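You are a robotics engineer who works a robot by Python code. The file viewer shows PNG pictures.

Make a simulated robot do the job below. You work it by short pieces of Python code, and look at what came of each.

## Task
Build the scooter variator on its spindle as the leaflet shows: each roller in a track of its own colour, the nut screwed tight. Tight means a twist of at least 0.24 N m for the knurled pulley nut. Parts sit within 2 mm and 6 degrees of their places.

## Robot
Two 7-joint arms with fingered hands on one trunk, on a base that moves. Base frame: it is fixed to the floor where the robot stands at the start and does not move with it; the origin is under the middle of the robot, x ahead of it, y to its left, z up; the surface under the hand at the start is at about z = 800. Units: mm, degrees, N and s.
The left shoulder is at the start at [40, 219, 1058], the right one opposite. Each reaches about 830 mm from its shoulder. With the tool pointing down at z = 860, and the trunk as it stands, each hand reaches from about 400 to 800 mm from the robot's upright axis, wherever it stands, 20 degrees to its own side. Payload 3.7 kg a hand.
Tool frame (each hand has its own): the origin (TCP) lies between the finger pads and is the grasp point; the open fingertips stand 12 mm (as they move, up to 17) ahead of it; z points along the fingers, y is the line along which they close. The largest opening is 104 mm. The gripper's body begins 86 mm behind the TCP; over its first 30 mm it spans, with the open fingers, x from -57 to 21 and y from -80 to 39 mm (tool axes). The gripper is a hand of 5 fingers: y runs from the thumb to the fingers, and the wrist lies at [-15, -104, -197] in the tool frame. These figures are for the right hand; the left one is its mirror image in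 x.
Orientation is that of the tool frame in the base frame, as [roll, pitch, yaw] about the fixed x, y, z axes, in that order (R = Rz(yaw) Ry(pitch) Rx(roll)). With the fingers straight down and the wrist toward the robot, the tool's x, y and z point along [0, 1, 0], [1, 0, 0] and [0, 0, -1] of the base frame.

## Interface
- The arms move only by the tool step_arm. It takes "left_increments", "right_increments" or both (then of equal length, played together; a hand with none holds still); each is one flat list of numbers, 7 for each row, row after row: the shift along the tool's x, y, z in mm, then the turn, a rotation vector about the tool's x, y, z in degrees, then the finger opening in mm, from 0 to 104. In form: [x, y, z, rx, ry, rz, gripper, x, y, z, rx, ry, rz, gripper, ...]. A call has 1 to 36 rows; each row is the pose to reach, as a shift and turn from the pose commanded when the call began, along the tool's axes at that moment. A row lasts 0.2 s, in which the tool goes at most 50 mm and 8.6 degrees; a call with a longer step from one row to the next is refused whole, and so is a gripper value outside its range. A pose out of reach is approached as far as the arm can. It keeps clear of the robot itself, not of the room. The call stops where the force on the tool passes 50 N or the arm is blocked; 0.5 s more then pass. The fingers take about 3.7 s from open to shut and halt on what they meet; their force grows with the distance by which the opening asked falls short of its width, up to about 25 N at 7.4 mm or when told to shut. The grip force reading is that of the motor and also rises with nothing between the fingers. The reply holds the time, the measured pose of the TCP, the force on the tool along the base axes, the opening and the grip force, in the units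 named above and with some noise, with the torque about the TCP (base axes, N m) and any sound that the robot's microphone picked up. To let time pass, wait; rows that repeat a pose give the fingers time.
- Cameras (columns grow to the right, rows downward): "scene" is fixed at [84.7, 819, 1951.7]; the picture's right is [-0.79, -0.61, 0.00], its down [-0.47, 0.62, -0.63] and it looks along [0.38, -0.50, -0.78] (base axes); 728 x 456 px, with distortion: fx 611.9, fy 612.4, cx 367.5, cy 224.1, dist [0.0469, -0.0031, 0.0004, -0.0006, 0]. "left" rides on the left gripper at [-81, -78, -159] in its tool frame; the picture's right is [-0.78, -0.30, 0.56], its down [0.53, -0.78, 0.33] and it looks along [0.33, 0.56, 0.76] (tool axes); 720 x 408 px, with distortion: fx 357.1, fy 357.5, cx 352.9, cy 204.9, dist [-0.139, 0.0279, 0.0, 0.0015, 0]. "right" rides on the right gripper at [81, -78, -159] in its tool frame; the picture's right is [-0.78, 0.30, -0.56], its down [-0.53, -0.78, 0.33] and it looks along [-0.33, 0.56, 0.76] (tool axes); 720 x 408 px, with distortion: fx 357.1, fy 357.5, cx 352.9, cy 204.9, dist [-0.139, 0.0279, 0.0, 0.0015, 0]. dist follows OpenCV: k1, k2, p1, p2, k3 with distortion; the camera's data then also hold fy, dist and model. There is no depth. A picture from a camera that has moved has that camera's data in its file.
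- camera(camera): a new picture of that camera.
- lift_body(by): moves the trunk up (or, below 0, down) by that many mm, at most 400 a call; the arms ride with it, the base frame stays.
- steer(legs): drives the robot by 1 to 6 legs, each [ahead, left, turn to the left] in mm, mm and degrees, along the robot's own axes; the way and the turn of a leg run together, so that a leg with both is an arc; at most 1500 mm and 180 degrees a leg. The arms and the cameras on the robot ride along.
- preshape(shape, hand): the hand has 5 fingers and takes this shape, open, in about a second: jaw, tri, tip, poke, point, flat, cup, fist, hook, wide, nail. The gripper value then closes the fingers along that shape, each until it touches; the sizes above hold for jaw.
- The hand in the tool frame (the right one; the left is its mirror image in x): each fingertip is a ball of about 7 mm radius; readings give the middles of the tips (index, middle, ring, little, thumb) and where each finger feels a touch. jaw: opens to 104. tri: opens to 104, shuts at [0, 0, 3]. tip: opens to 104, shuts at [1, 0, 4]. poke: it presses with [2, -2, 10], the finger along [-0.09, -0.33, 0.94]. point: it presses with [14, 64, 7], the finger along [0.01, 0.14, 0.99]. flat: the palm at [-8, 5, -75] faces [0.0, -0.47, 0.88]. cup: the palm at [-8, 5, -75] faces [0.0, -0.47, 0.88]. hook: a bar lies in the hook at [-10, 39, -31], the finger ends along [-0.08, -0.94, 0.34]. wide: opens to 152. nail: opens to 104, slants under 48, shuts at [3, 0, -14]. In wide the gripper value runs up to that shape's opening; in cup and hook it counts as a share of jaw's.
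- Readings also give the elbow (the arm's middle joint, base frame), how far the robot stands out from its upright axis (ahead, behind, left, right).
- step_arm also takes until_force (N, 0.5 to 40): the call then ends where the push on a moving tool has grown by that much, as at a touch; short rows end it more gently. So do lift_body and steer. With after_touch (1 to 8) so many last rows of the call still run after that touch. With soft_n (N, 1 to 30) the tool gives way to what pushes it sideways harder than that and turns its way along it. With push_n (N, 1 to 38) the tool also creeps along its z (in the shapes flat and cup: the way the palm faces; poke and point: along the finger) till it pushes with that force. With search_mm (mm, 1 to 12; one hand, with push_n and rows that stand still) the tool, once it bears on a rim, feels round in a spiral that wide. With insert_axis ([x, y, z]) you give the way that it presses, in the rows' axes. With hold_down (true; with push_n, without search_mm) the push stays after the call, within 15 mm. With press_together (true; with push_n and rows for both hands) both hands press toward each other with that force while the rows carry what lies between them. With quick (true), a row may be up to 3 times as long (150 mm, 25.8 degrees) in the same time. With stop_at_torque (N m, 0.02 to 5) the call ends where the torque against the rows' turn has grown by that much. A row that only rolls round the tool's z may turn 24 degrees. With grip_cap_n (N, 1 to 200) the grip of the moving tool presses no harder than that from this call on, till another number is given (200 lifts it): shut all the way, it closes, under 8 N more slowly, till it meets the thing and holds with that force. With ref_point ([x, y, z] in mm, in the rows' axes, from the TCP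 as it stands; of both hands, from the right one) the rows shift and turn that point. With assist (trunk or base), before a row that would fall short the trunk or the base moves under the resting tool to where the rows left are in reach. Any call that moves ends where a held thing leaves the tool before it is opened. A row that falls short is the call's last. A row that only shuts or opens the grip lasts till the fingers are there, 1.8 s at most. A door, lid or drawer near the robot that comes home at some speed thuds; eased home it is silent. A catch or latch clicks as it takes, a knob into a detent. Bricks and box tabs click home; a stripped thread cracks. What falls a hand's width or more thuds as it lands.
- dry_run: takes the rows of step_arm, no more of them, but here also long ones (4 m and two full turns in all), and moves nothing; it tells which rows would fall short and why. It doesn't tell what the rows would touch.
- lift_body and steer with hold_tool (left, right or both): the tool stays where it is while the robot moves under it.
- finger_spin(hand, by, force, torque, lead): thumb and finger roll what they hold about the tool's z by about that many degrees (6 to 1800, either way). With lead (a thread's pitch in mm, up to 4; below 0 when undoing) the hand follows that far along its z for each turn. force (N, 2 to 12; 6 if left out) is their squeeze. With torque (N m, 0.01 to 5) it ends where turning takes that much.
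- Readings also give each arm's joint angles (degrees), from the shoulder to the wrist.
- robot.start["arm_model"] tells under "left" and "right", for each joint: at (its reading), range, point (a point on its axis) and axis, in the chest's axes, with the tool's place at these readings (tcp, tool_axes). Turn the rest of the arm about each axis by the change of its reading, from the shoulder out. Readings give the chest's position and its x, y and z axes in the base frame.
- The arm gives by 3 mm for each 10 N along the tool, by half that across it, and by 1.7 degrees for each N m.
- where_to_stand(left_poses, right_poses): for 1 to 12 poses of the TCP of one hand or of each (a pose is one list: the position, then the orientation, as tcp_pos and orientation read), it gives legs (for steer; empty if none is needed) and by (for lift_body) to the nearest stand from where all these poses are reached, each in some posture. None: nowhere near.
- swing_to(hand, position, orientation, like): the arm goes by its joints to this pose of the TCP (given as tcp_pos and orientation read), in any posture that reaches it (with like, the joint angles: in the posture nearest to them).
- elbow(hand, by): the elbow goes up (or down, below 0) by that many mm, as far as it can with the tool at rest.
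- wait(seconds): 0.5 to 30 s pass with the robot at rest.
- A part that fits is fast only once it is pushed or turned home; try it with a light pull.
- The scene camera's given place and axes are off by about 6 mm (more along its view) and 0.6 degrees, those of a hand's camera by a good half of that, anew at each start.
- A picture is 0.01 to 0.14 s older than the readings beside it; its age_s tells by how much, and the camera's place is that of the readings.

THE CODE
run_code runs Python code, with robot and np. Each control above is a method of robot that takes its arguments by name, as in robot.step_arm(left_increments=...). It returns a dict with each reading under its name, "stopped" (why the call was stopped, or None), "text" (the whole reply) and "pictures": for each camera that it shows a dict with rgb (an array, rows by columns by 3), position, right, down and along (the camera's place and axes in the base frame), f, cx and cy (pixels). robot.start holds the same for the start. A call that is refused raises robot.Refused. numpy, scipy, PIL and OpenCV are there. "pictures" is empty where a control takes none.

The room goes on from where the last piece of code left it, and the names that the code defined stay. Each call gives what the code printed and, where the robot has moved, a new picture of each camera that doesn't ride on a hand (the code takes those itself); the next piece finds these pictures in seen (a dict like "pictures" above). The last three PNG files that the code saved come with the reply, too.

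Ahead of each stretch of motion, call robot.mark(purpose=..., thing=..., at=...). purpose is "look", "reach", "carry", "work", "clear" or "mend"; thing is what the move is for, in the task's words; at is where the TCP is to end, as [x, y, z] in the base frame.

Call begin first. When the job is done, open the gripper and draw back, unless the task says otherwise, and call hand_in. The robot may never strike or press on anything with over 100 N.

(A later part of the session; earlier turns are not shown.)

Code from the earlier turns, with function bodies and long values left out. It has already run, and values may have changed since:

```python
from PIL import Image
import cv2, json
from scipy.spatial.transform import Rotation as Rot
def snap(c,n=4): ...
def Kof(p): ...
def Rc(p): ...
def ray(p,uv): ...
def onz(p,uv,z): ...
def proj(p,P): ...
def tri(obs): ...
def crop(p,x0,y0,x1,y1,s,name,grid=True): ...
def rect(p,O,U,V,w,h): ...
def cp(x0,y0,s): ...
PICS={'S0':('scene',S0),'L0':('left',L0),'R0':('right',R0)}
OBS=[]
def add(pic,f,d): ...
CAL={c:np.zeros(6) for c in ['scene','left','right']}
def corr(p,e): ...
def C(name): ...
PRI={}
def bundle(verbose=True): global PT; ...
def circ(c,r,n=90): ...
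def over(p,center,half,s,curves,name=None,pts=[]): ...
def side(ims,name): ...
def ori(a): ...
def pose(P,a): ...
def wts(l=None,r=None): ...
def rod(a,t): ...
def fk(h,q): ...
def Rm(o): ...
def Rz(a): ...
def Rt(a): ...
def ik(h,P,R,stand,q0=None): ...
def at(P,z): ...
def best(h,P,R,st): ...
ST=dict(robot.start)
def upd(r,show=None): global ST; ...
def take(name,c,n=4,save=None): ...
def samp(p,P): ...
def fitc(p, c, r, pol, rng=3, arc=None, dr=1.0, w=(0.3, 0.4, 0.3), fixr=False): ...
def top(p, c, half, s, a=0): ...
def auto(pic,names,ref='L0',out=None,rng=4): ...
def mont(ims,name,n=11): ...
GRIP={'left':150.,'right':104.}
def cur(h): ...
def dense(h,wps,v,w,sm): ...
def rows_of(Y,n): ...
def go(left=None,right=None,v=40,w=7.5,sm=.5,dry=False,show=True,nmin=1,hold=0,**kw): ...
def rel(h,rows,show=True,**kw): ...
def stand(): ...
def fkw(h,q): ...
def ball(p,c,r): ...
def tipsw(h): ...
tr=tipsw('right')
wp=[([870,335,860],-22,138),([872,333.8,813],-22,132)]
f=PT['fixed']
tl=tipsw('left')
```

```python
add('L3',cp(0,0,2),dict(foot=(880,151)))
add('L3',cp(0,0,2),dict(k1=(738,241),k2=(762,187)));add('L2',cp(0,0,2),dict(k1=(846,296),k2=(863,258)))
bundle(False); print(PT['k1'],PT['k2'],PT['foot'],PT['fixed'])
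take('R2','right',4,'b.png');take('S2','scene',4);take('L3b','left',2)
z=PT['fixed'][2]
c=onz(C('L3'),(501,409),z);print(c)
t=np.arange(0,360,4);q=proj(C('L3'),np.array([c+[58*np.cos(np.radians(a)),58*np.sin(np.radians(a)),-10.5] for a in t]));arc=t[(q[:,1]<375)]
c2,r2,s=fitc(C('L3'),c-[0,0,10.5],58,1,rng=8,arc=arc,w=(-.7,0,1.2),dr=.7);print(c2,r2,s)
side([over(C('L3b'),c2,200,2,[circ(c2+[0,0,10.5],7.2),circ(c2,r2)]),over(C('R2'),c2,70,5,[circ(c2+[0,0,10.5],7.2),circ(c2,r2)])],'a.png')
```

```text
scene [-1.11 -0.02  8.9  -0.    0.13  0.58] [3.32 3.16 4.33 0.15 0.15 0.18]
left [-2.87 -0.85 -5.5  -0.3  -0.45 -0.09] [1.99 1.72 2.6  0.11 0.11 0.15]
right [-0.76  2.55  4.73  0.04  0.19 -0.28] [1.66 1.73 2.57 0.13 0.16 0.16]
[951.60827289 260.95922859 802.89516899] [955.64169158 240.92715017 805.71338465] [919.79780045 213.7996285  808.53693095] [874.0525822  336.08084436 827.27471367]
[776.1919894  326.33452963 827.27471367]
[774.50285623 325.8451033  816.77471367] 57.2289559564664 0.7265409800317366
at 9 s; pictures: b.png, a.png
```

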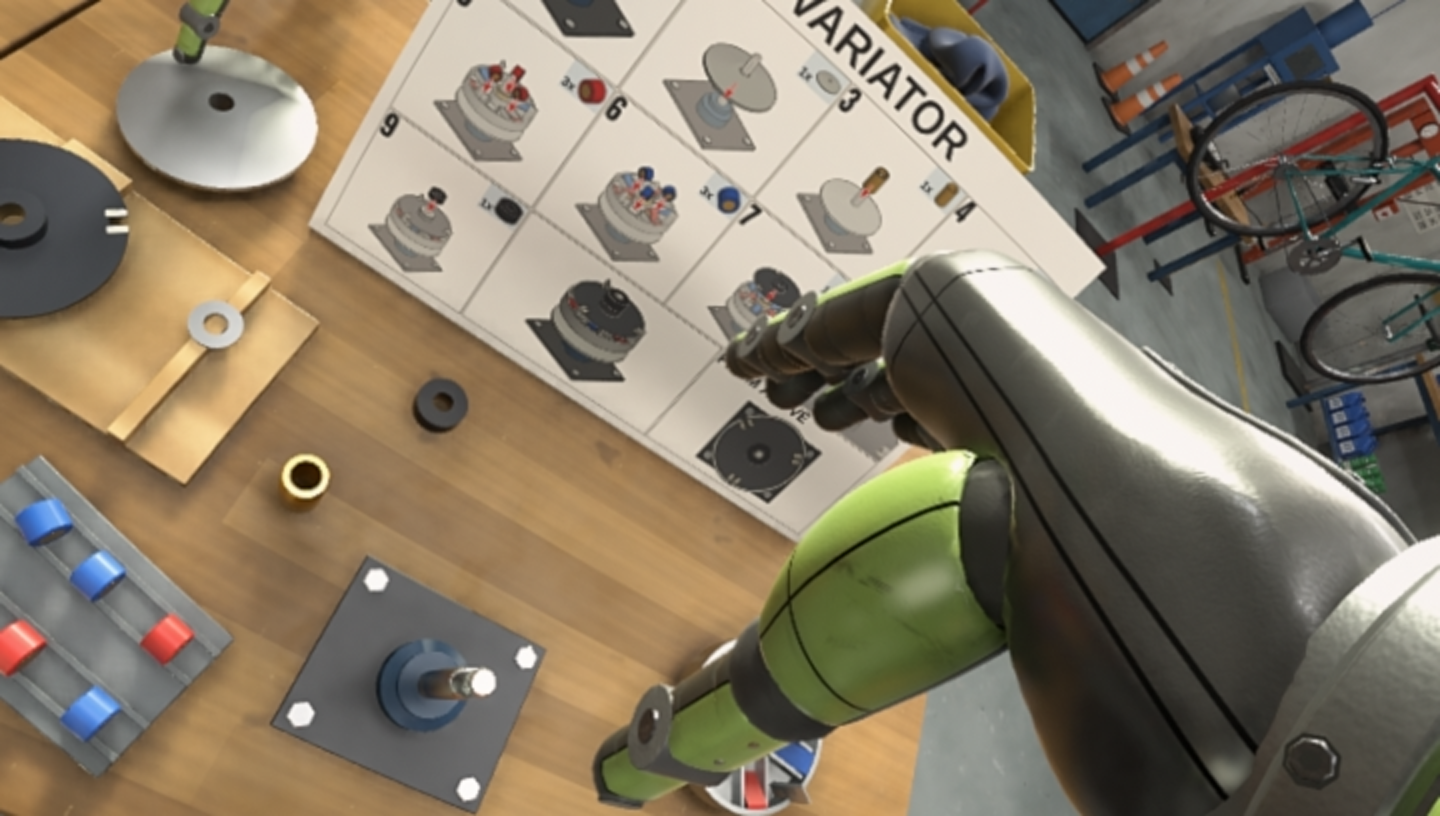

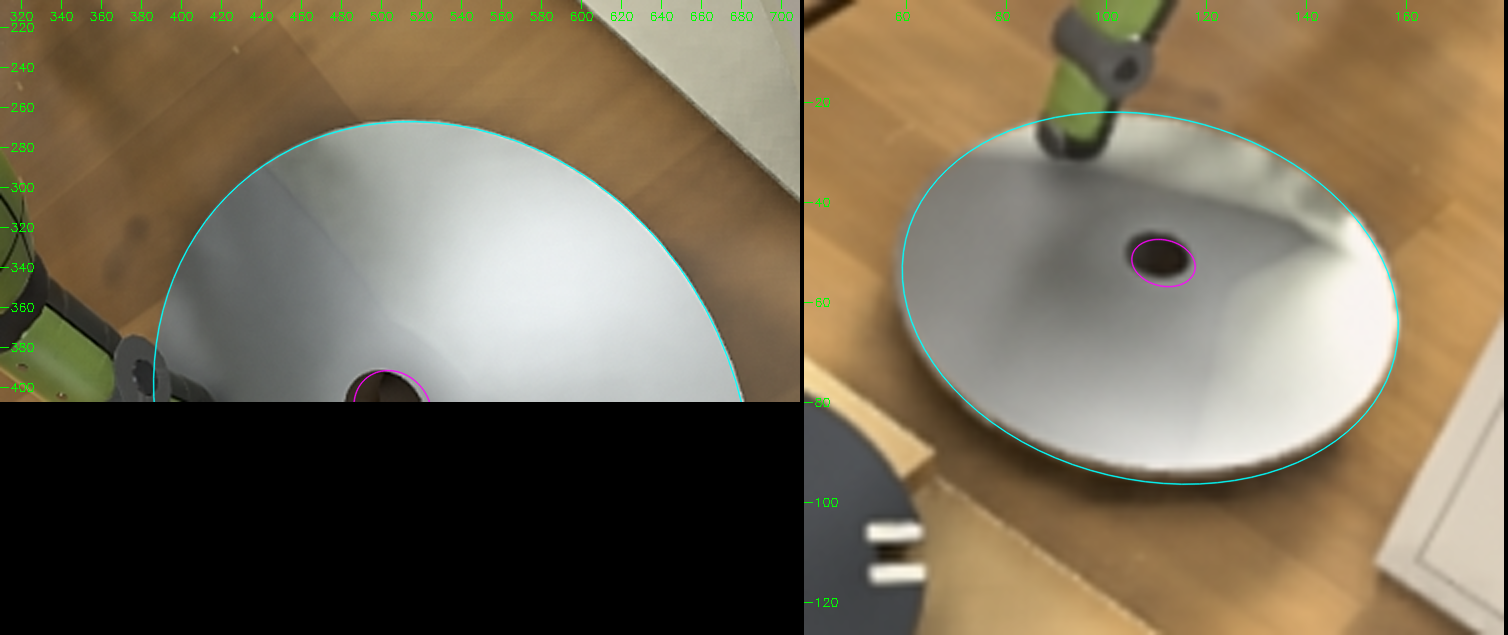

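```python
robot.mark(purpose='mend',thing='fixed pulley face',at=[773,325,812])
wp=[([868,338,850],-24,136),([790,335,858],-54,136),([773,325,848],-58,134)]
go(left=wp,v=25,dry=True)
r=go(left=wp,v=25)
take('L4','left',6);take('R3','right',4)
c2,r2,s=fitc(C('L4'),[775,326,827.3],7.2,-1,rng=8);print(c2,r2,s)
c3,r3,s=fitc(C('R3'),[775,326,827.3],7.2,-1,rng=8);print(c3,r3,s)
tl=tipsw('left')
side([over(C('L4'),c2,150,3,[circ(c2,7.2),circ(c2-[0,0,10.5],58)]),over(C('R3'),c2,70,5,[circ(c2,7.2),circ(c2-[0,0,10.5],58)]+[ball(C('R3'),t,7) for t in tl])],'a.png')
```

```text
9 rows: every row is in reach
left fingertips at the last pose, as now bent (base frame): [[808.0, 261.0, 854.0], [822.0, 270.0, 853.0], [836.0, 277.0, 857.0], [848.0, 290.0, 878.0], [735.0, 389.0, 854.0]]
left t 11.1 stop None pos [773.5, 325.4, 846.7] ori [179.6, -0.2, 31.7] F [0.5, 0.0, 0.1] T [0.02, 0.01, 0.0] w 134.0 gf 0.1
   tips [[-6.4, 73.8, -7.0], [11.1, 74.5, -5.7], [27.3, 74.5, -9.1], [43.6, 68.1, -27.7], [1.5, -74.4, -5.9]] q [73.7, 44.5, -60.5, 62.7, 91.7, -68.5, -35.0]
   extra {"left joints allow a turn about the tool's z of": [30.0, -160.0]}
[775.46858406 328.00778869 827.3       ] 7.359177289867757 0.985292320731937
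[774.89246661 324.7180673  827.3       ] 7.103835868139167 0.9054712963221354
at 11 s; pictures: scene, a.png
```

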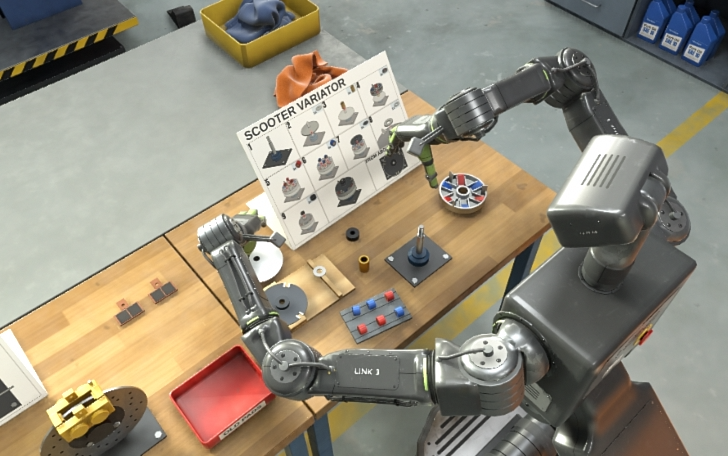

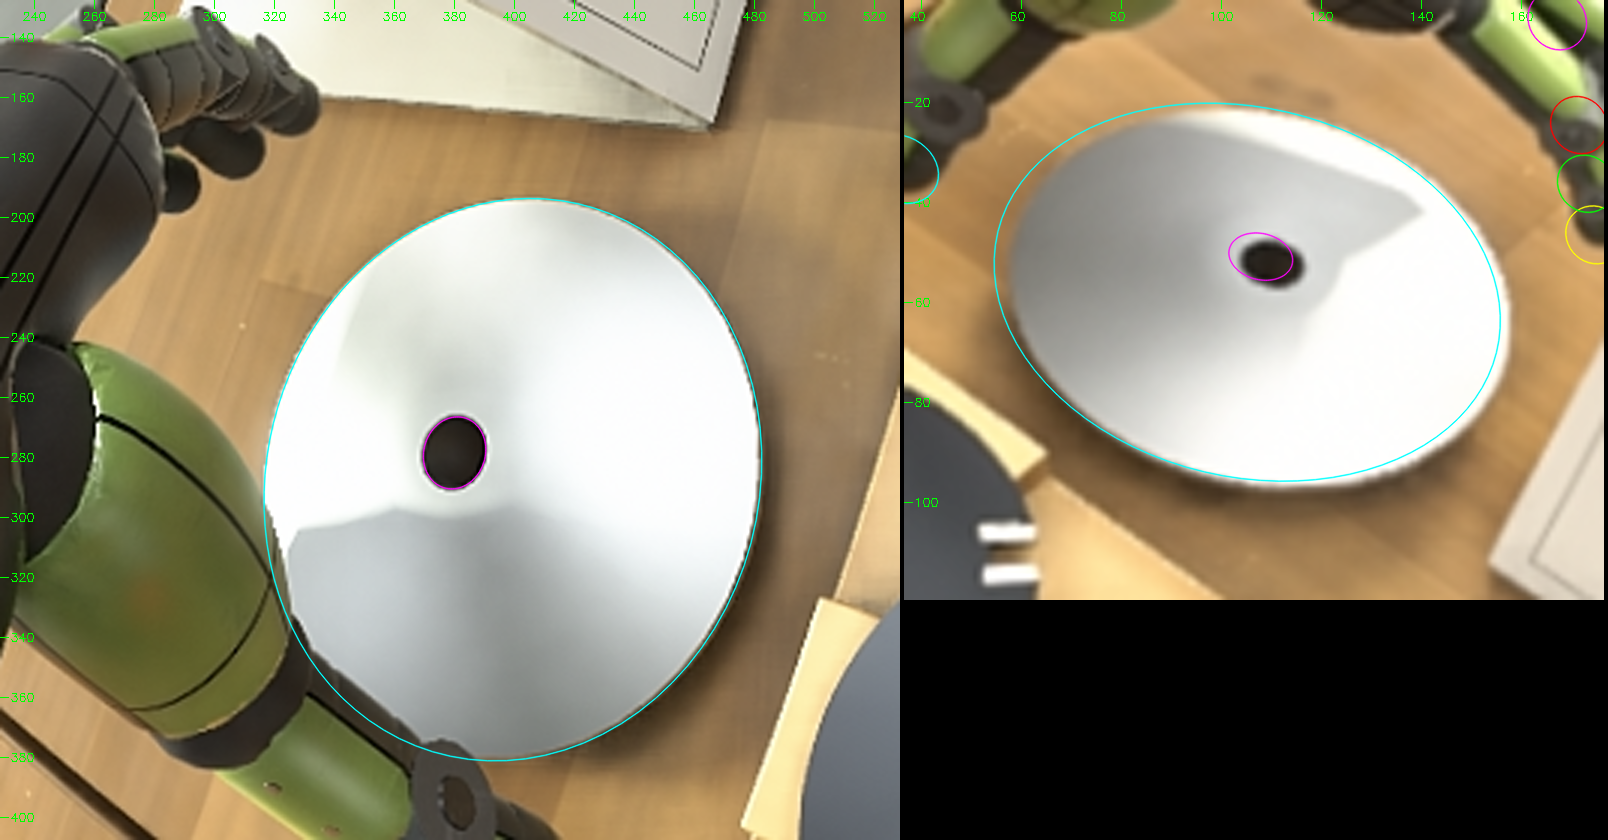

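```python
OBS.append(('L4','fixed2',proj(C('L4'),c2)[0]));OBS.append(('R3','fixed2',proj(C('R3'),c3)[0]))
def vis(pic,names=None):
    out=[]
    for n in names or PT:
        p=C(pic); d=(PT[n]-p['position'])@Rc(p).T; u,v=proj(p,PT[n])[0]
        if d[2]>0 and np.hypot(d[0],d[1])/d[2]<1.5 and 12<u<708 and 12<v<396: out.append(n)
    return out
print(vis('L4'))
Image.fromarray(cv2.resize(PICS['L4'][1]['rgb'],None,fx=2,fy=2,interpolation=cv2.INTER_CUBIC)).save('b.png')
ims=auto('L4',[n for n in vis('L4') if n in 'washer bFR w2a w2b nut sleeve ramp'.split()],'R1',rng=6)
ims+=auto('R3','washer bFR w2a w2b sleeve b1 b2 b3 b4 sp'.split(),'R1')
mont(ims,'a.png')
bundle(False)
def rep(ns):
    for n in ns.split(): print(n,PT[n].round(1),[(o[0],*np.round(proj(C(o[0]),PT[n])[0]-o[2],1).tolist()) for o in OBS if o[1]==n])
rep('fixed2 washer sp b1 k1')
```

```text
['bFR', 'fixed', 'foot', 'k1', 'k2', 'w2a', 'w2b', 'washer']
scene [-2.01 -0.71 10.6  -0.01  0.16  0.69] [3.29 3.14 3.35 0.14 0.14 0.16]
left [-2.3  -2.35 -4.37 -0.26 -0.48  0.02] [1.5  1.21 2.01 0.1  0.11 0.13]
right [-0.72  2.12  5.78 -0.03  0.18 -0.17] [1.43 1.3  2.14 0.12 0.15 0.13]
fixed2 [776.5 325.8 825.4] [('L4', 0.2, -0.1), ('R3', -1.2, -0.2)]
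washer [642.5 266.3 822.3] [('R0', 0.8, 0.4), ('L0', 0.0, -0.1), ('S0', -0.1, -0.1), ('L1', -0.3, 0.1), ('R1', 0.6, -0.4), ('L4', 0.3, 0.0), ('R3', -1.3, -0.0)]
sp [490.8  97.2 923.9] [('R0', 0.8, 0.3), ('L0', -0.0, 0.0), ('S0', 0.4, 0.0), ('R1', 0.4, -0.7), ('R3', -1.4, 0.4)]
b1 [539.5 137.1 809.8] [('R0', 0.6, 0.3), ('L0', -0.1, 0.1), ('L1', -0.2, 0.2), ('R1', 0.4, -0.6), ('R3', -1.3, 0.3)]
k1 [953.  259.5 802.2] [('L3', -0.3, 0.4), ('L2', 0.4, -0.6)]
at 11 s; pictures: b.png, a.png
```

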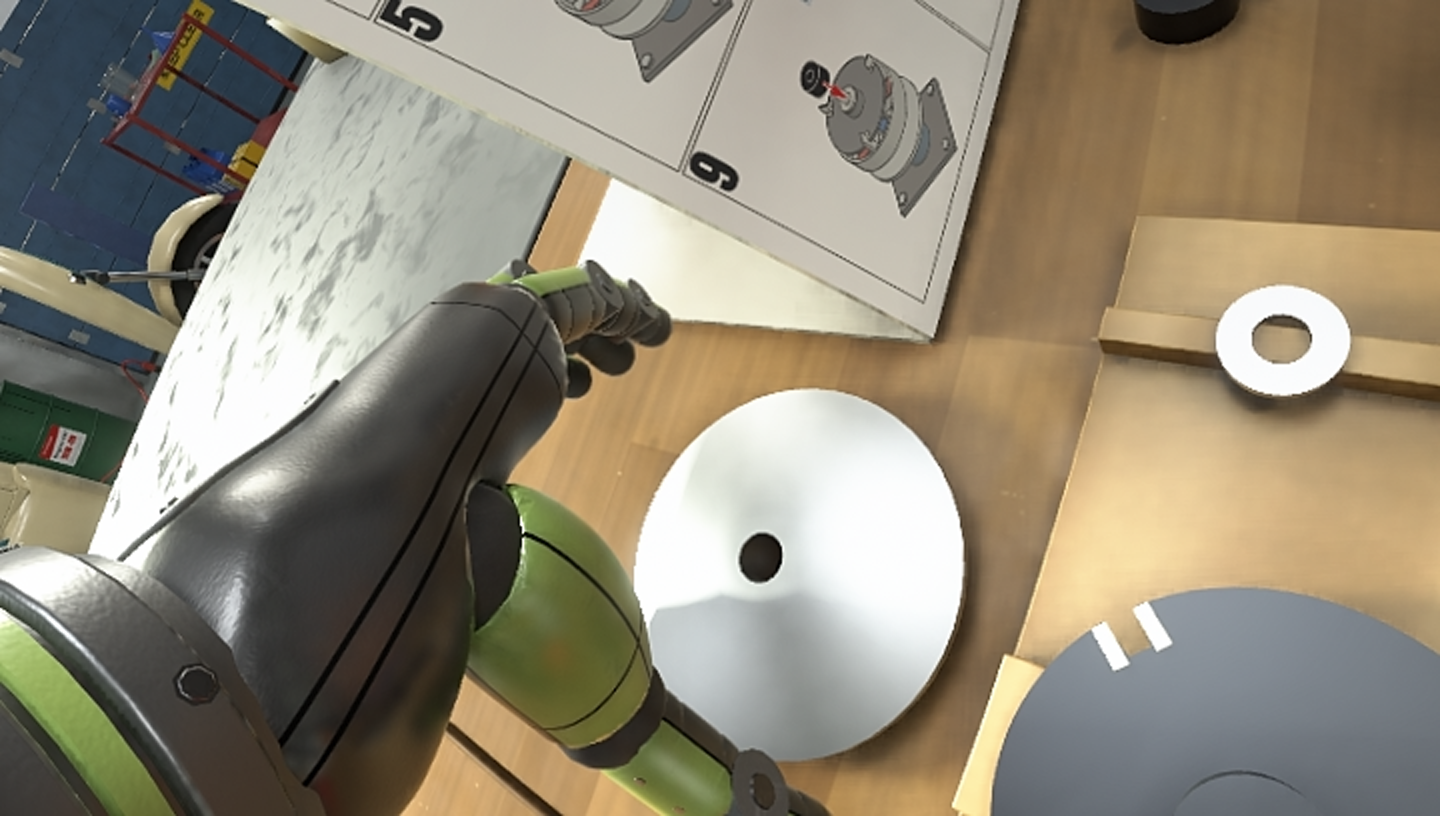

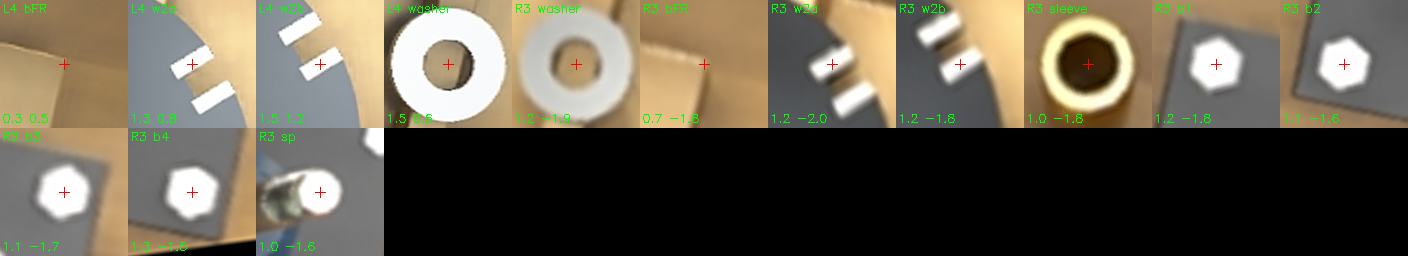

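```python
for k in ['R2','R3']:
    a=PICS['R1'][1];b=PICS[k][1]; print((b['position']-a['position']).round(2),Rot.from_matrix(Rc(a)@Rc(b).T).as_rotvec(degrees=True).round(3), cv2.phaseCorrelate(np.float32(a['rgb'][200:400,0:280,0]),np.float32(b['rgb'][200:400,0:280,0]))[0])
for i in range(3):
    b=robot.camera(camera='right')['pictures']['right']; print(b['position'],b['along'])
FP={}
def C(name): c,p=PICS[name]; return corr(p,CAL[c]+FP.get(name,0))
from scipy.sparse import lil_matrix
def bundle(verbose=False,quiet=False):
    global PT,SD
    from collections import Counter
    cnt=Counter(o[1] for o in OBS)
    names=sorted(n for n in cnt if cnt[n]>1 or n in PRI); ni={n:i for i,n in enumerate(names)}
    P=np.array([PT[n] if n in PT else PRI[n][0] if n in PRI else tri([(C(o[0]),o[2]) for o in OBS if o[1]==n])[0] for n in names],float)
    cams=list(CAL); pn=[k for k in PICS if any(o[0]==k and o[1] in ni for o in OBS)]
    sig={'scene':np.array([4,4,8,.4,.4,.4]),'left':np.array([2.2,2.2,4,.25,.25,.25])};sig['right']=sig['left']
    nF=18+6*len(pn); x=np.concatenate([CAL[c] for c in cams]+[FP.get(k,np.zeros(6)) for k in pn]+[P.ravel()])
    w0=np.concatenate([1/sig[c] for c in cams]+[1/np.array([.3,.3,.3,.11,.11,.11])*(100 if PICS[k][0]=='scene' else 1) for k in pn]+[np.ones(3)/PRI[n][1] if n in PRI else np.ones(3)*1e-3 for n in names])
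    m0=np.concatenate([np.zeros(nF)]+[PRI[n][0] if n in PRI else P[i] for i,n in enumerate(names)])
    for it in range(8):
        Hs=np.diag(w0**2); g=w0**2*(x-m0)
        for j,k in enumerate(pn):
            c,p=PICS[k]; ci=6*cams.index(c); ob=[o for o in OBS if o[0]==k and o[1] in ni]; ids=[ni[o[1]] for o in ob]
            e=x[ci:ci+6]+x[18+6*j:24+6*j]; Pp=x[nF:].reshape(-1,3)[ids]; q=corr(p,e); u=proj(q,Pp)
            Je=np.stack([(proj(corr(p,e+1e-3*d),Pp)-u)/1e-3 for d in np.eye(6)],2); Jp=np.stack([(proj(q,Pp+1e-3*d)-u)/1e-3 for d in np.eye(3)],2)
            for a,o in enumerate(ob):
                s=np.hypot(.3,.25*p['f']/np.linalg.norm(Pp[a]-p['position'])); r=(u[a]-o[2])/s; w=1/np.sqrt(1+r@r/4)
                J=np.hstack([Je[a],Je[a],Jp[a]])/s; ii=np.r_[ci:ci+6,18+6*j:24+6*j,nF+3*ids[a]:nF+3*ids[a]+3]
                Hs[np.ix_(ii,ii)]+=w*J.T@J; g[ii]+=w*J.T@r
        x-=np.linalg.solve(Hs,g)
    cov=np.sqrt(np.diag(np.linalg.inv(Hs)))
    for i,c in enumerate(cams):
        CAL[c]=x[6*i:6*i+6]
        if not quiet: print(c,CAL[c].round(2),cov[6*i:6*i+6].round(2))
    for j,k in enumerate(pn): FP[k]=x[18+6*j:24+6*j]
    PT=dict(zip(names,x[nF:].reshape(-1,3))); SD=dict(zip(names,cov[nF:].reshape(-1,3)))
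bundle(); rep('fixed2 washer sp b1 k1'); print(SD['fixed2'],SD['sp'])
def intool(h,P): p,R=cur(h); return (np.array(P)-p)@R
print(intool('left',PT['fixed2']))
tl=tipsw('left');c2=PT['fixed2']
side([over(C('L4'),c2,150,3,[circ(c2,7.2),circ(c2-[0,0,10.5],58)]+[ball(C('L4'),t,7) for t in tl]),over(C('R3'),c2,90,4,[circ(c2,7.2),circ(c2-[0,0,10.5],58)]+[ball(C('R3'),t,7) for t in tl])],'a.png')
```

```text
[ 0.3  0.  -0.2] [-0.018 -0.016 -0.024] (0.016623016205841168, 0.09398549631063702)
[ 1.7 -1.3 -0.8] [-0.004  0.065  0.005] (-0.2833084824064258, 0.2989759123018416)
[ 465.6  192.7 1237.8] [ 0.4729 -0.4438 -0.7612]
[ 465.6  192.7 1237.8] [ 0.4729 -0.4438 -0.7612]
[ 465.6  192.7 1237.8] [ 0.4729 -0.4438 -0.7612]
scene [-2.24 -0.12 10.4   0.02  0.17  0.66] [3.16 3.03 3.25 0.13 0.13 0.14]
left [-2.44 -2.17 -4.27 -0.23 -0.41 -0.03] [1.36 1.2  1.85 0.12 0.12 0.14]
right [-0.66  2.23  5.8  -0.01  0.16 -0.2 ] [1.36 1.23 1.91 0.13 0.14 0.14]
fixed2 [776.4 325.9 825.2] [('L4', 0.1, 0.0), ('R3', 0.1, -0.1)]
washer [642.4 266.2 822.2] [('R0', 0.2, 0.1), ('L0', 0.0, -0.1), ('S0', -0.1, -0.1), ('L1', -0.1, -0.2), ('R1', 0.1, -0.0), ('L4', 0.3, 0.3), ('R3', 0.0, -0.0)]
sp [490.8  97.  923.8] [('R0', 0.2, 0.0), ('L0', 0.1, -0.1), ('S0', 0.4, 0.0), ('R1', -0.1, -0.2), ('R3', -0.2, 0.0)]
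b1 [539.5 136.9 809.7] [('R0', 0.0, 0.1), ('L0', -0.0, 0.1), ('L1', 0.0, -0.1), ('R1', -0.0, -0.1), ('R3', -0.0, 0.0)]
k1 [953.  259.3 802.1] [('L3', -0.0, 0.0), ('L2', 0.0, -0.0)]
[1.46733322 1.12908211 2.69827173] [0.96649216 0.87073227 2.2384736 ]
[ 2.62096837  0.9503956  21.47836053]
at 11 s; pictures: a.png
```

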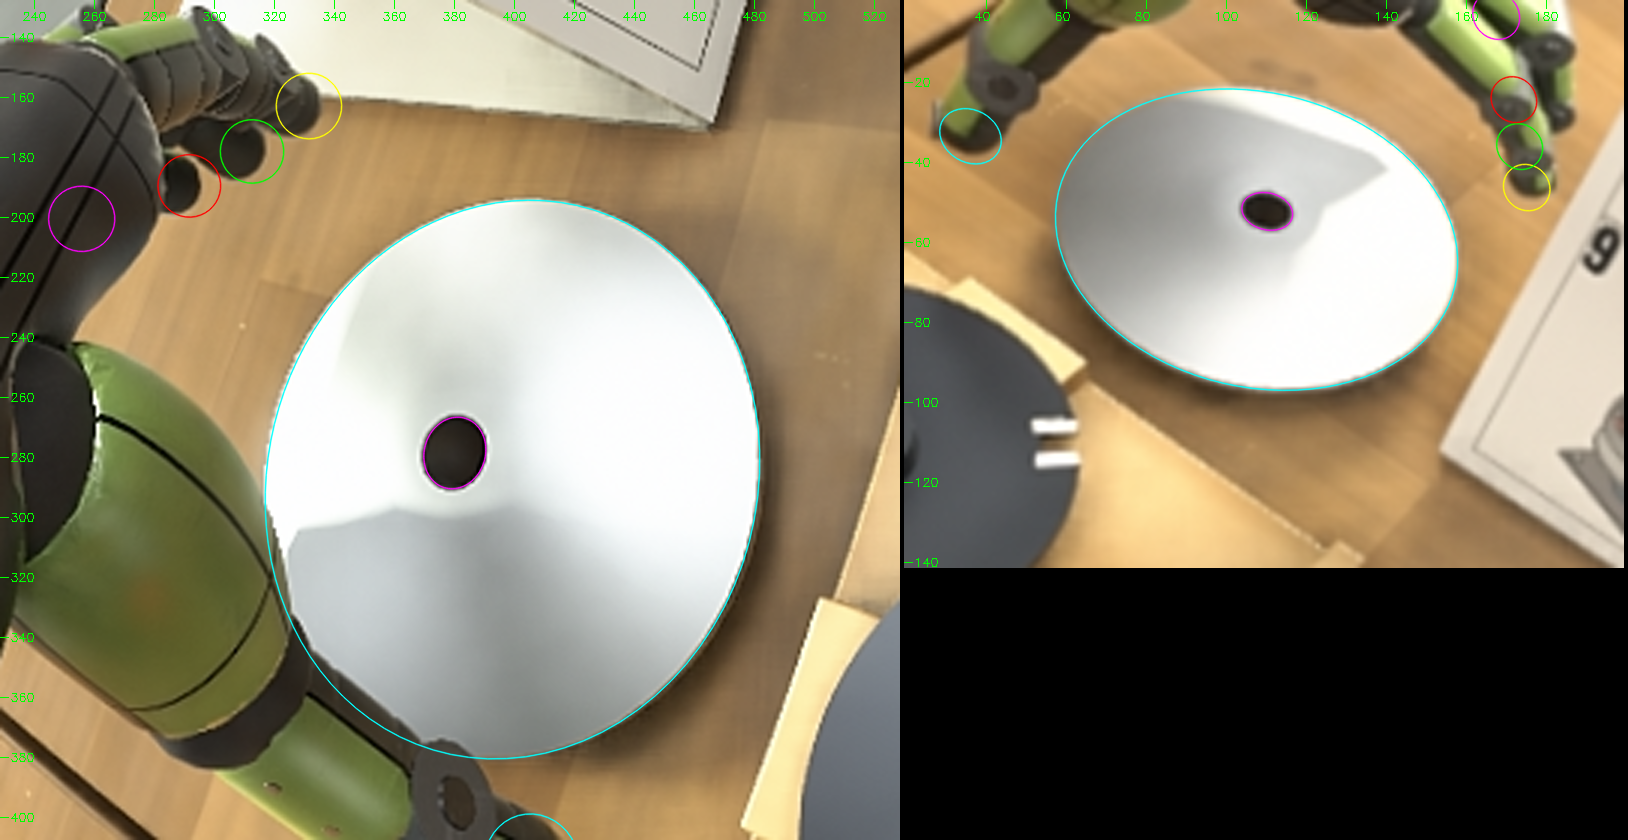

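```python
robot.mark(purpose='reach',thing='fixed pulley face',at=[773.5,325,810])
r=go(left=[([773.5,325,810],-58,128)],v=20)
r=rel('left',[[0,0,0,0,0,0,100]],grip_cap_n=16)
take('L5','left',4);take('R4','right',4)
tl=tipsw('left')
c2,r2,s=fitc(C('L5'),PT['fixed2'],7.2,-1,rng=8);print(c2,r2,s,intool('left',c2))
side([over(C('L5'),c2,150,3,[circ(c2,7.2),circ(c2-[0,0,10.5],58)]),over(C('R4'),c2,90,4,[circ(c2,7.2),circ(c2-[0,0,10.5],58)])],'a.png')
```

```text
left t 12.4 stop None pos [772.8, 326.1, 811.0] ori [-180.0, 0.0, 31.9] F [0.1, 0.6, 0.3] T [-0.01, -0.01, -0.01] w 129.2 gf 0.0
   tips [[-6.8, 70.4, -5.4], [11.0, 70.9, -2.6], [27.1, 71.9, -6.8], [43.6, 68.1, -27.7], [-0.2, -68.8, -5.2]] q [70.0, 43.6, -60.4, 61.3, 91.1, -65.5, -36.9]
   extra {"left joints allow a turn about the tool's z of": [30.0, -150.0]}
left t 13.5 stop None pos [773.8, 325.4, 812.7] ori [179.8, -0.1, 32.0] F [-0.3, 0.5, 4.1] T [-0.03, 0.0, 0.02] w 105.5 gf 15.5
   tips [[-5.4, 60.7, 2.0], [11.1, 60.1, 3.3], [26.7, 56.1, 0.9], [41.9, 55.3, -18.1], [0.4, -62.5, 1.6]] q [70.1, 43.7, -60.3, 61.3, 91.2, -65.5, -36.9]
   extra {'left_mean force': [-0.11, -0.02, 1.29], 'left_touch': [[-4.9, 54.7, -0.9], [11.5, 55.7, 3.6], None, None, [0.0, -55.8, -2.8]], 'right_mean force': [0.26, 0.17, -0.18], "left joints allow a turn about the tool's z of": [30.0, -150.0]}
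[774.11935194 325.86110475 825.23807754] 7.319121144997754 0.9794805251769785 [  0.53705638  -0.17804405 -12.53785717]
at 14 s; pictures: scene, a.png
```

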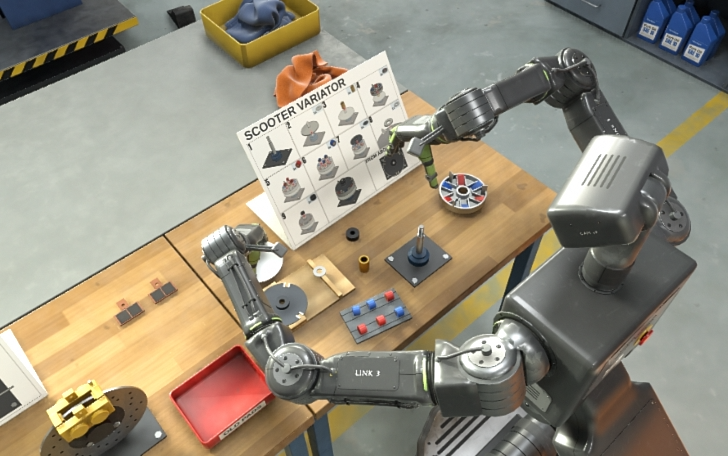

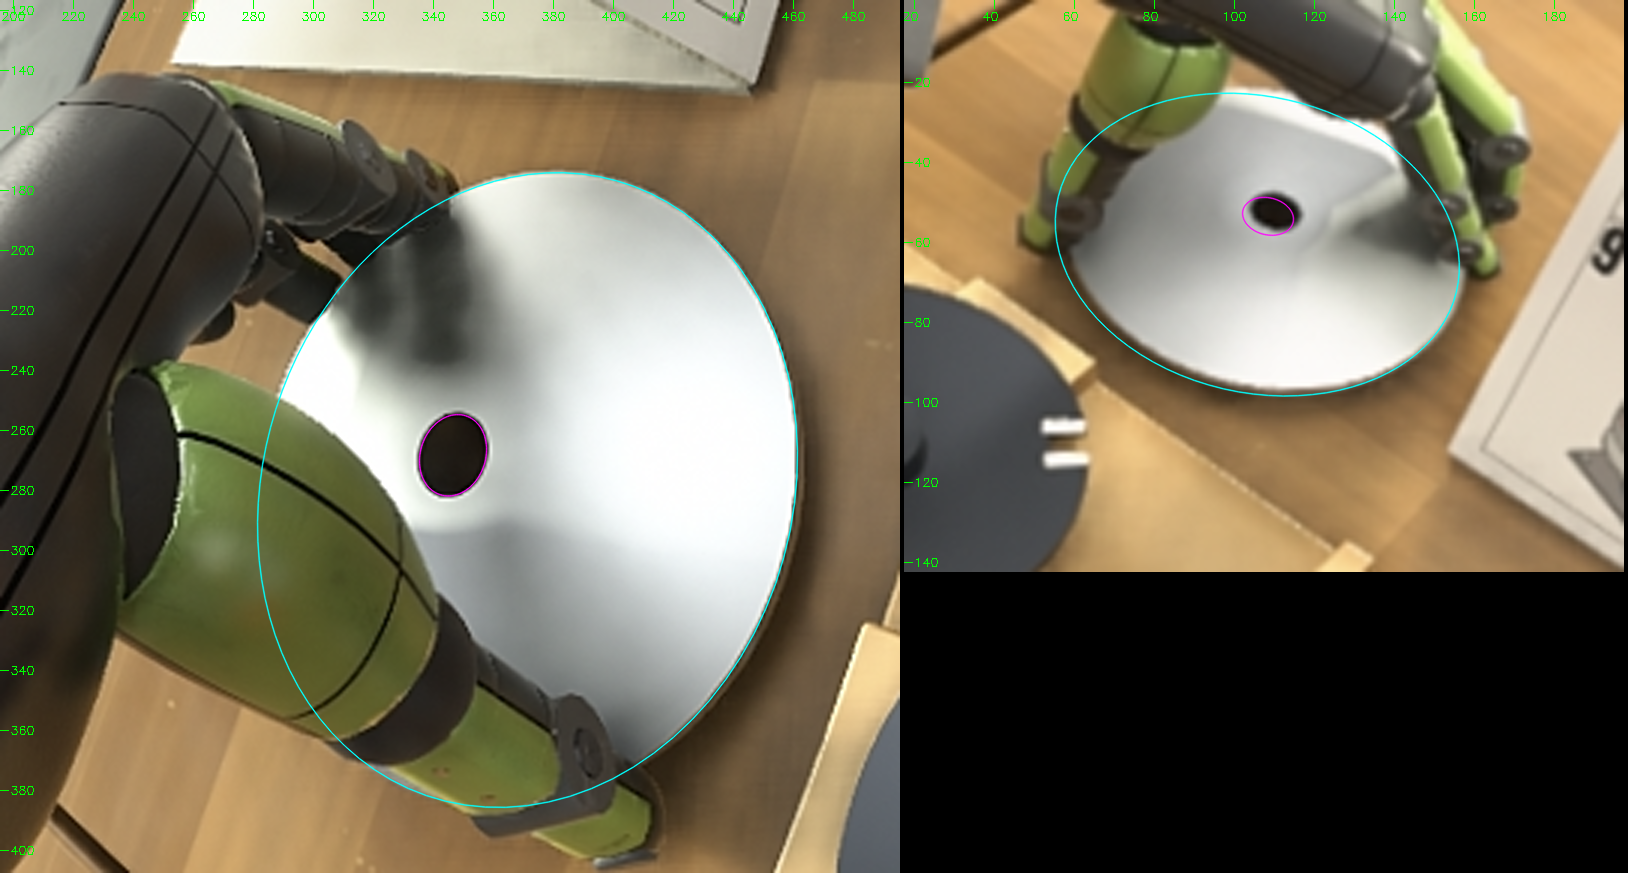

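```python
h=PT['hub'];print(h)
def polar(im,half,s,rs=(15,30,45,58)):
    im=im.copy();c=half*s-.5
    for r_ in rs: cv2.circle(im,(int(c*16),int(c*16)),int(r_*s*16),(0,255,0),1,cv2.LINE_AA,4)
    for a in range(0,360,10):
        d=np.array([-np.sin(np.radians(a)),-np.cos(np.radians(a))]); p1=c+d*60*s;p2=c+d*(64 if a%30==0 else 62)*s
        cv2.line(im,tuple(np.int32(p1)),tuple(np.int32(p2)),(0,255,0),1,cv2.LINE_AA)
        if a%30==0: cv2.putText(im,str(a),tuple(np.int32(c+d*67*s+[-12,4])),0,.4,(0,255,0),1)
    return im
side([polar(top(C(k),h,72,5),72,5) for k in ['R0','S0']],'a.png')
```

```text
[ 507.92537828 -121.66354109  831.25125387]
at 14 s; pictures: a.png
```

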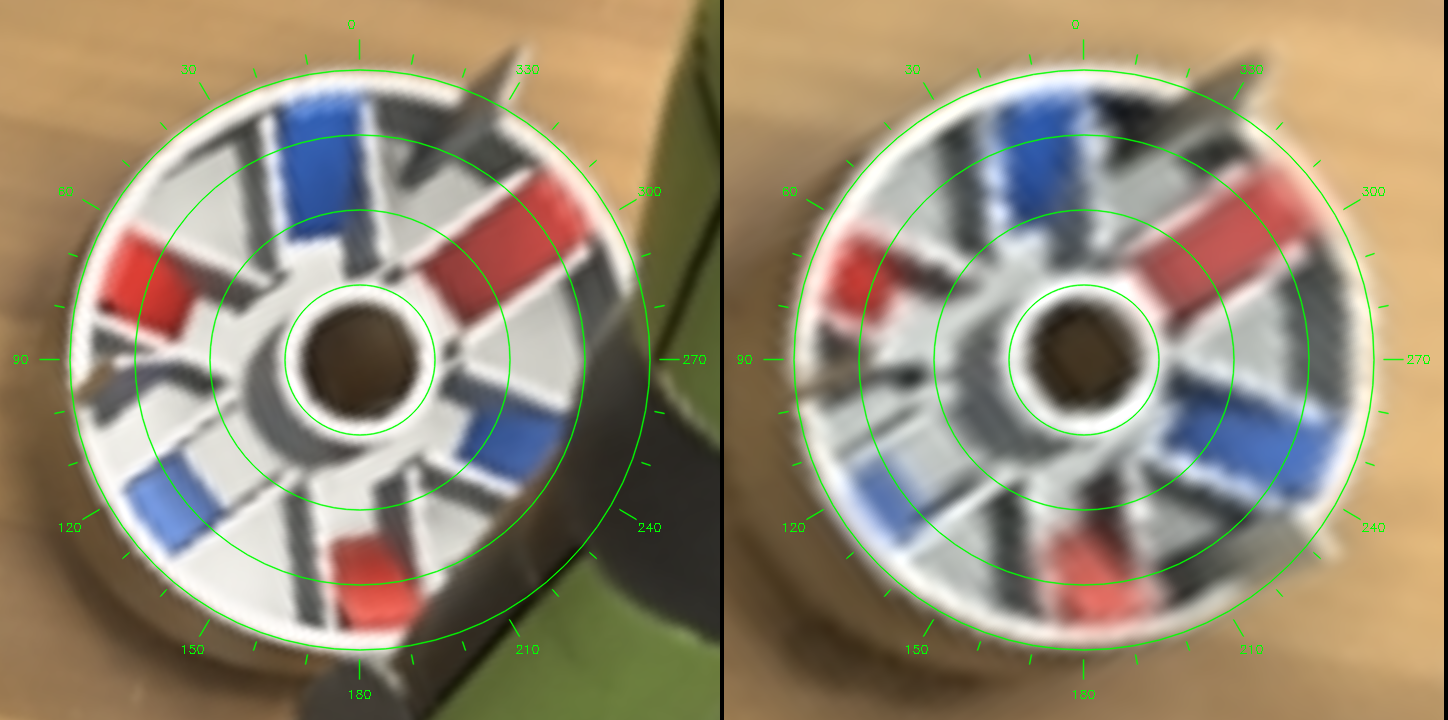

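```python
st=stand()
for P,a in [([508,-122,826],-50),([508,-122,826],12),([508,-122,826],70),([508,-122,960],12),([508,-122,960],-50),([491,97,965],20),([491,97,875],20),([491,97,965],-37),([491,97,875],-37),([491,97,965],83),([491,97,875],83)]:
    q,e,mg,pts=ik('right',P,Rt(a),st,[100,30,-95,110,-102,60,-120]); print(P,a,q.round(0),round(e,1),round(mg),pts[3].round(0))
lw=[([773.8,325.4,850],-58),([720,320,905],-56),([560,160,965],-50),([491,97,955],-48)]
rw=[([515,-20,1060],0),([508,-122,990],12)]
go(left=lw,right=rw,v=30,dry=True)
go(left=lw+[([491,97,840],-48)],right=rw+[([508,-122,980],12)],v=30,dry=True)
go(right=rw+[([508,-122,826],12),([508,-122,900],12),([491,97,965],-37),([491,97,875],-37)],v=40,dry=True)
go(right=[([508,-122,990],-50),([508,-122,826],-50),([508,-122,900],-50),([491,97,965],20),([491,97,875],20)],v=40,dry=True)
```

```text
[508, -122, 826] -50 [ 105.   41. -115.  122. -120.   90.  -58.] 0.0 22 [ 298. -297. 1116.]
[508, -122, 826] 12 [  88.   64.  -95.  123. -119.   56. -136.] 0.0 21 [ 197. -359. 1051.]
[508, -122, 826] 70 [ 124.   45. -147.  123. -106.   15. -172.] 108.6 0 [ 251. -311. 1174.]
[508, -122, 960] 12 [ 106.   62.  -89.  120.  -97.   69. -143.] 0.0 24 [ 199. -356. 1103.]
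[508, -122, 960] -50 [ 127.   40. -114.  119. -100.   92.  -69.] 0.0 23 [ 262. -288. 1203.]
[491, 97, 965] 20 [ 114.   28.  -93.  121. -102.   70. -112.] 0.0 23 [ 332. -238. 1175.]
[491, 97, 875] 20 [ 102.   27.  -99.  125. -119.   68. -105.] 0.0 19 [ 353. -240. 1113.]
[491, 97, 965] -37 [ 131.    6. -107.  111.  -86.   87.  -56.] 0.0 28 [ 333. -120. 1263.]
[491, 97, 875] -37 [ 119.    3. -112.  115.  -98.   86.  -46.] 0.0 26 [ 374. -112. 1206.]
[491, 97, 965] 83 [  84.   24.  -61.  117.  -90.   82. -172.] 79.7 0 [ 366. -227. 1036.]
[491, 97, 875] 83 [ 135.    8. -147.  106. -163.  -28.  -91.] 0.0 0 [ 320. -140. 1270.]
17 rows: every row is in reach
left fingertips at the last pose, as now bent (base frame): [[529.0, 47.0, 952.0], [541.0, 59.0, 951.0], [550.0, 73.0, 954.0], [561.0, 84.0, 972.0], [451.0, 142.0, 954.0]]
right fingertips at the last pose, as now bent (base frame): [[562.0, -104.0, 987.0], [567.0, -121.0, 986.0], [571.0, -137.0, 990.0], [572.0, -153.0, 1009.0], [449.0, -135.0, 988.0]]
21 rows: every row is in reach
left fingertips at the last pose, as now bent (base frame): [[528.0, 47.0, 837.0], [540.0, 59.0, 836.0], [549.0, 73.0, 839.0], [561.0, 84.0, 857.0], [450.0, 142.0, 839.0]]
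right fingertips at the last pose, as now bent (base frame): [[563.0, -104.0, 977.0], [567.0, -121.0, 976.0], [571.0, -137.0, 980.0], [572.0, -152.0, 999.0], [449.0, -135.0, 978.0]]
23 rows: every row is in reach
right fingertips at the last pose, as now bent (base frame): [[540.0, 67.0, 872.0], [530.0, 53.0, 871.0], [520.0, 39.0, 875.0], [510.0, 28.0, 894.0], [443.0, 132.0, 873.0]]
26 rows: every row is in reach
right fingertips at the last pose, as now bent (base frame): [[542.0, 122.0, 873.0], [549.0, 107.0, 872.0], [555.0, 91.0, 875.0], [558.0, 76.0, 894.0], [434.0, 77.0, 873.0]]
at 14 s; pictures: scene
```

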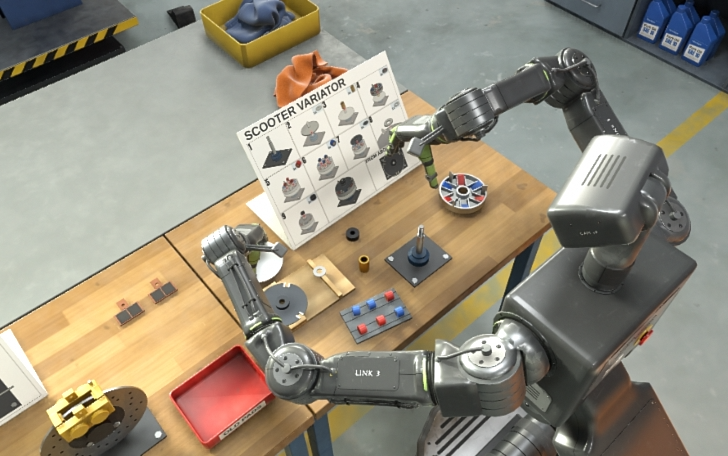

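```python
robot.mark(purpose='carry',thing='fixed pulley face',at=[491,97,840])
hole5=proj(C('L5'),c2)[0]
r=go(left=[([773.8,325.4,848],-58)],v=12)
take('L6','left',4);take('R5','right',4)
def fromtool(h,v): p,R=cur(h); return p+R@np.array(v,float)
c2,r2,s=fitc(C('L6'),fromtool('left',[.5,0,-12.5]),7.2,-1,rng=8);print(c2,r2,s,intool('left',c2),proj(C('L6'),c2)[0]-hole5)
side([over(C('L6'),c2,150,3,[circ(c2,7.2),circ(c2-[0,0,10.5],58)]),over(C('R5'),c2,90,4,[circ(c2,7.2),circ(c2-[0,0,10.5],58)])],'a.png')
```

```text
left t 15.0 stop stopped in row 5 (left hand): the held thing left the tool; the commanded pose is now the measured one pos [773.7, 325.9, 846.5] ori [180.0, 0.0, 32.0] F [-0.3, -0.3, 0.2] T [0.02, 0.02, -0.01] w 97.8 gf 0.1
   tips [[-5.7, 55.8, 4.0], [11.2, 57.1, 3.2], [26.8, 57.8, -0.3], [42.3, 54.3, -18.9], [0.3, -57.1, 2.0]] q [73.4, 43.7, -59.5, 61.7, 90.9, -69.4, -35.1]
   extra {"left joints allow a turn about the tool's z of": [30.0, -150.0], 'stopped in row 5 (left hand)': 'the held thing left the tool; the commanded pose is now the measured one'}
[759.96892776 330.12487413 859.        ] 6.755140803142786 0.13694722587013333 [ -9.40576748 -10.85925616 -12.5       ] [25.13574587 11.96312147]
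at 15 s; pictures: scene, a.png
```

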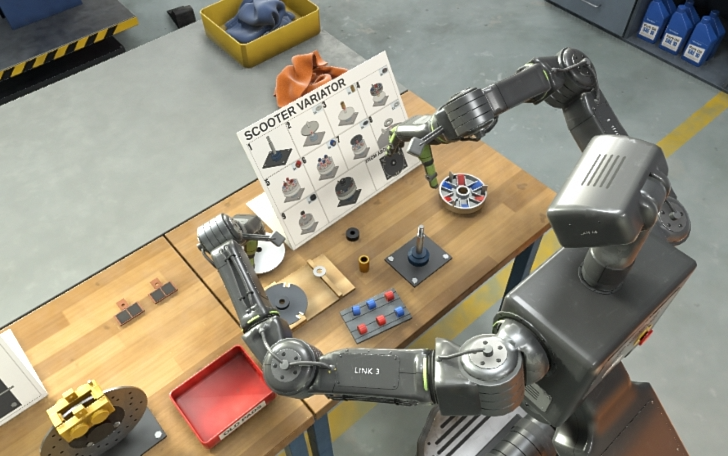

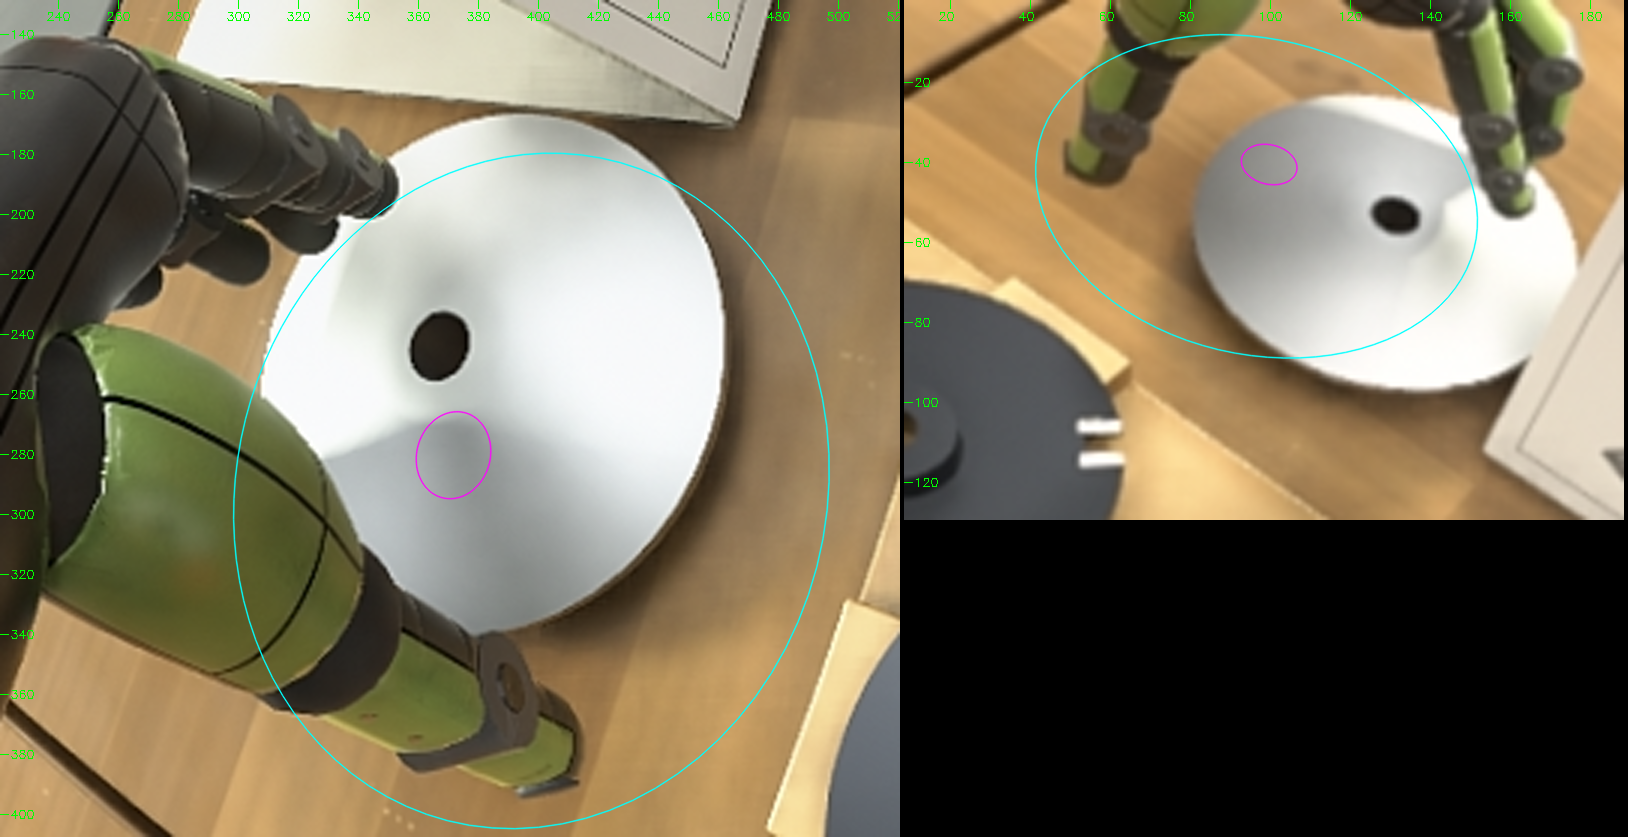

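```python
crop(PICS['R4'][1],35,0,185,110,10,'a.png')
crop(PICS['L5'][1],260,130,480,408,4,'b.png')
c2,r2,s=fitc(C('L6'),onz(C('L6'),(367,244),825.2),7.2,-1,rng=4);print(c2,r2,s,intool('left',c2))
c3,r3,s=fitc(C('R5'),c2,7.2,-1,rng=6);print(c3,r3,s)
tl=tipsw('left')
side([over(C('L6'),c2,150,3,[circ(c2,7.2),circ(c2-[0,0,10.5],58)]+[ball(C('L6'),t,7) for t in tl]),over(C('R5'),(115,50),75,6,[circ(c3,7.2),circ(c3-[0,0,10.5],58)]+[ball(C('R5'),t,7) for t in tl])],'c.png')
```

```text
[788.93432426 303.89013206 825.2       ] 7.4668105434740895 0.975167730923719 [ 1.25598666 26.73838851 21.3       ]
[790.06631113 303.58405838 825.2       ] 7.120819786080365 0.8978388995760609
at 15 s; pictures: a.png, b.png, c.png
```

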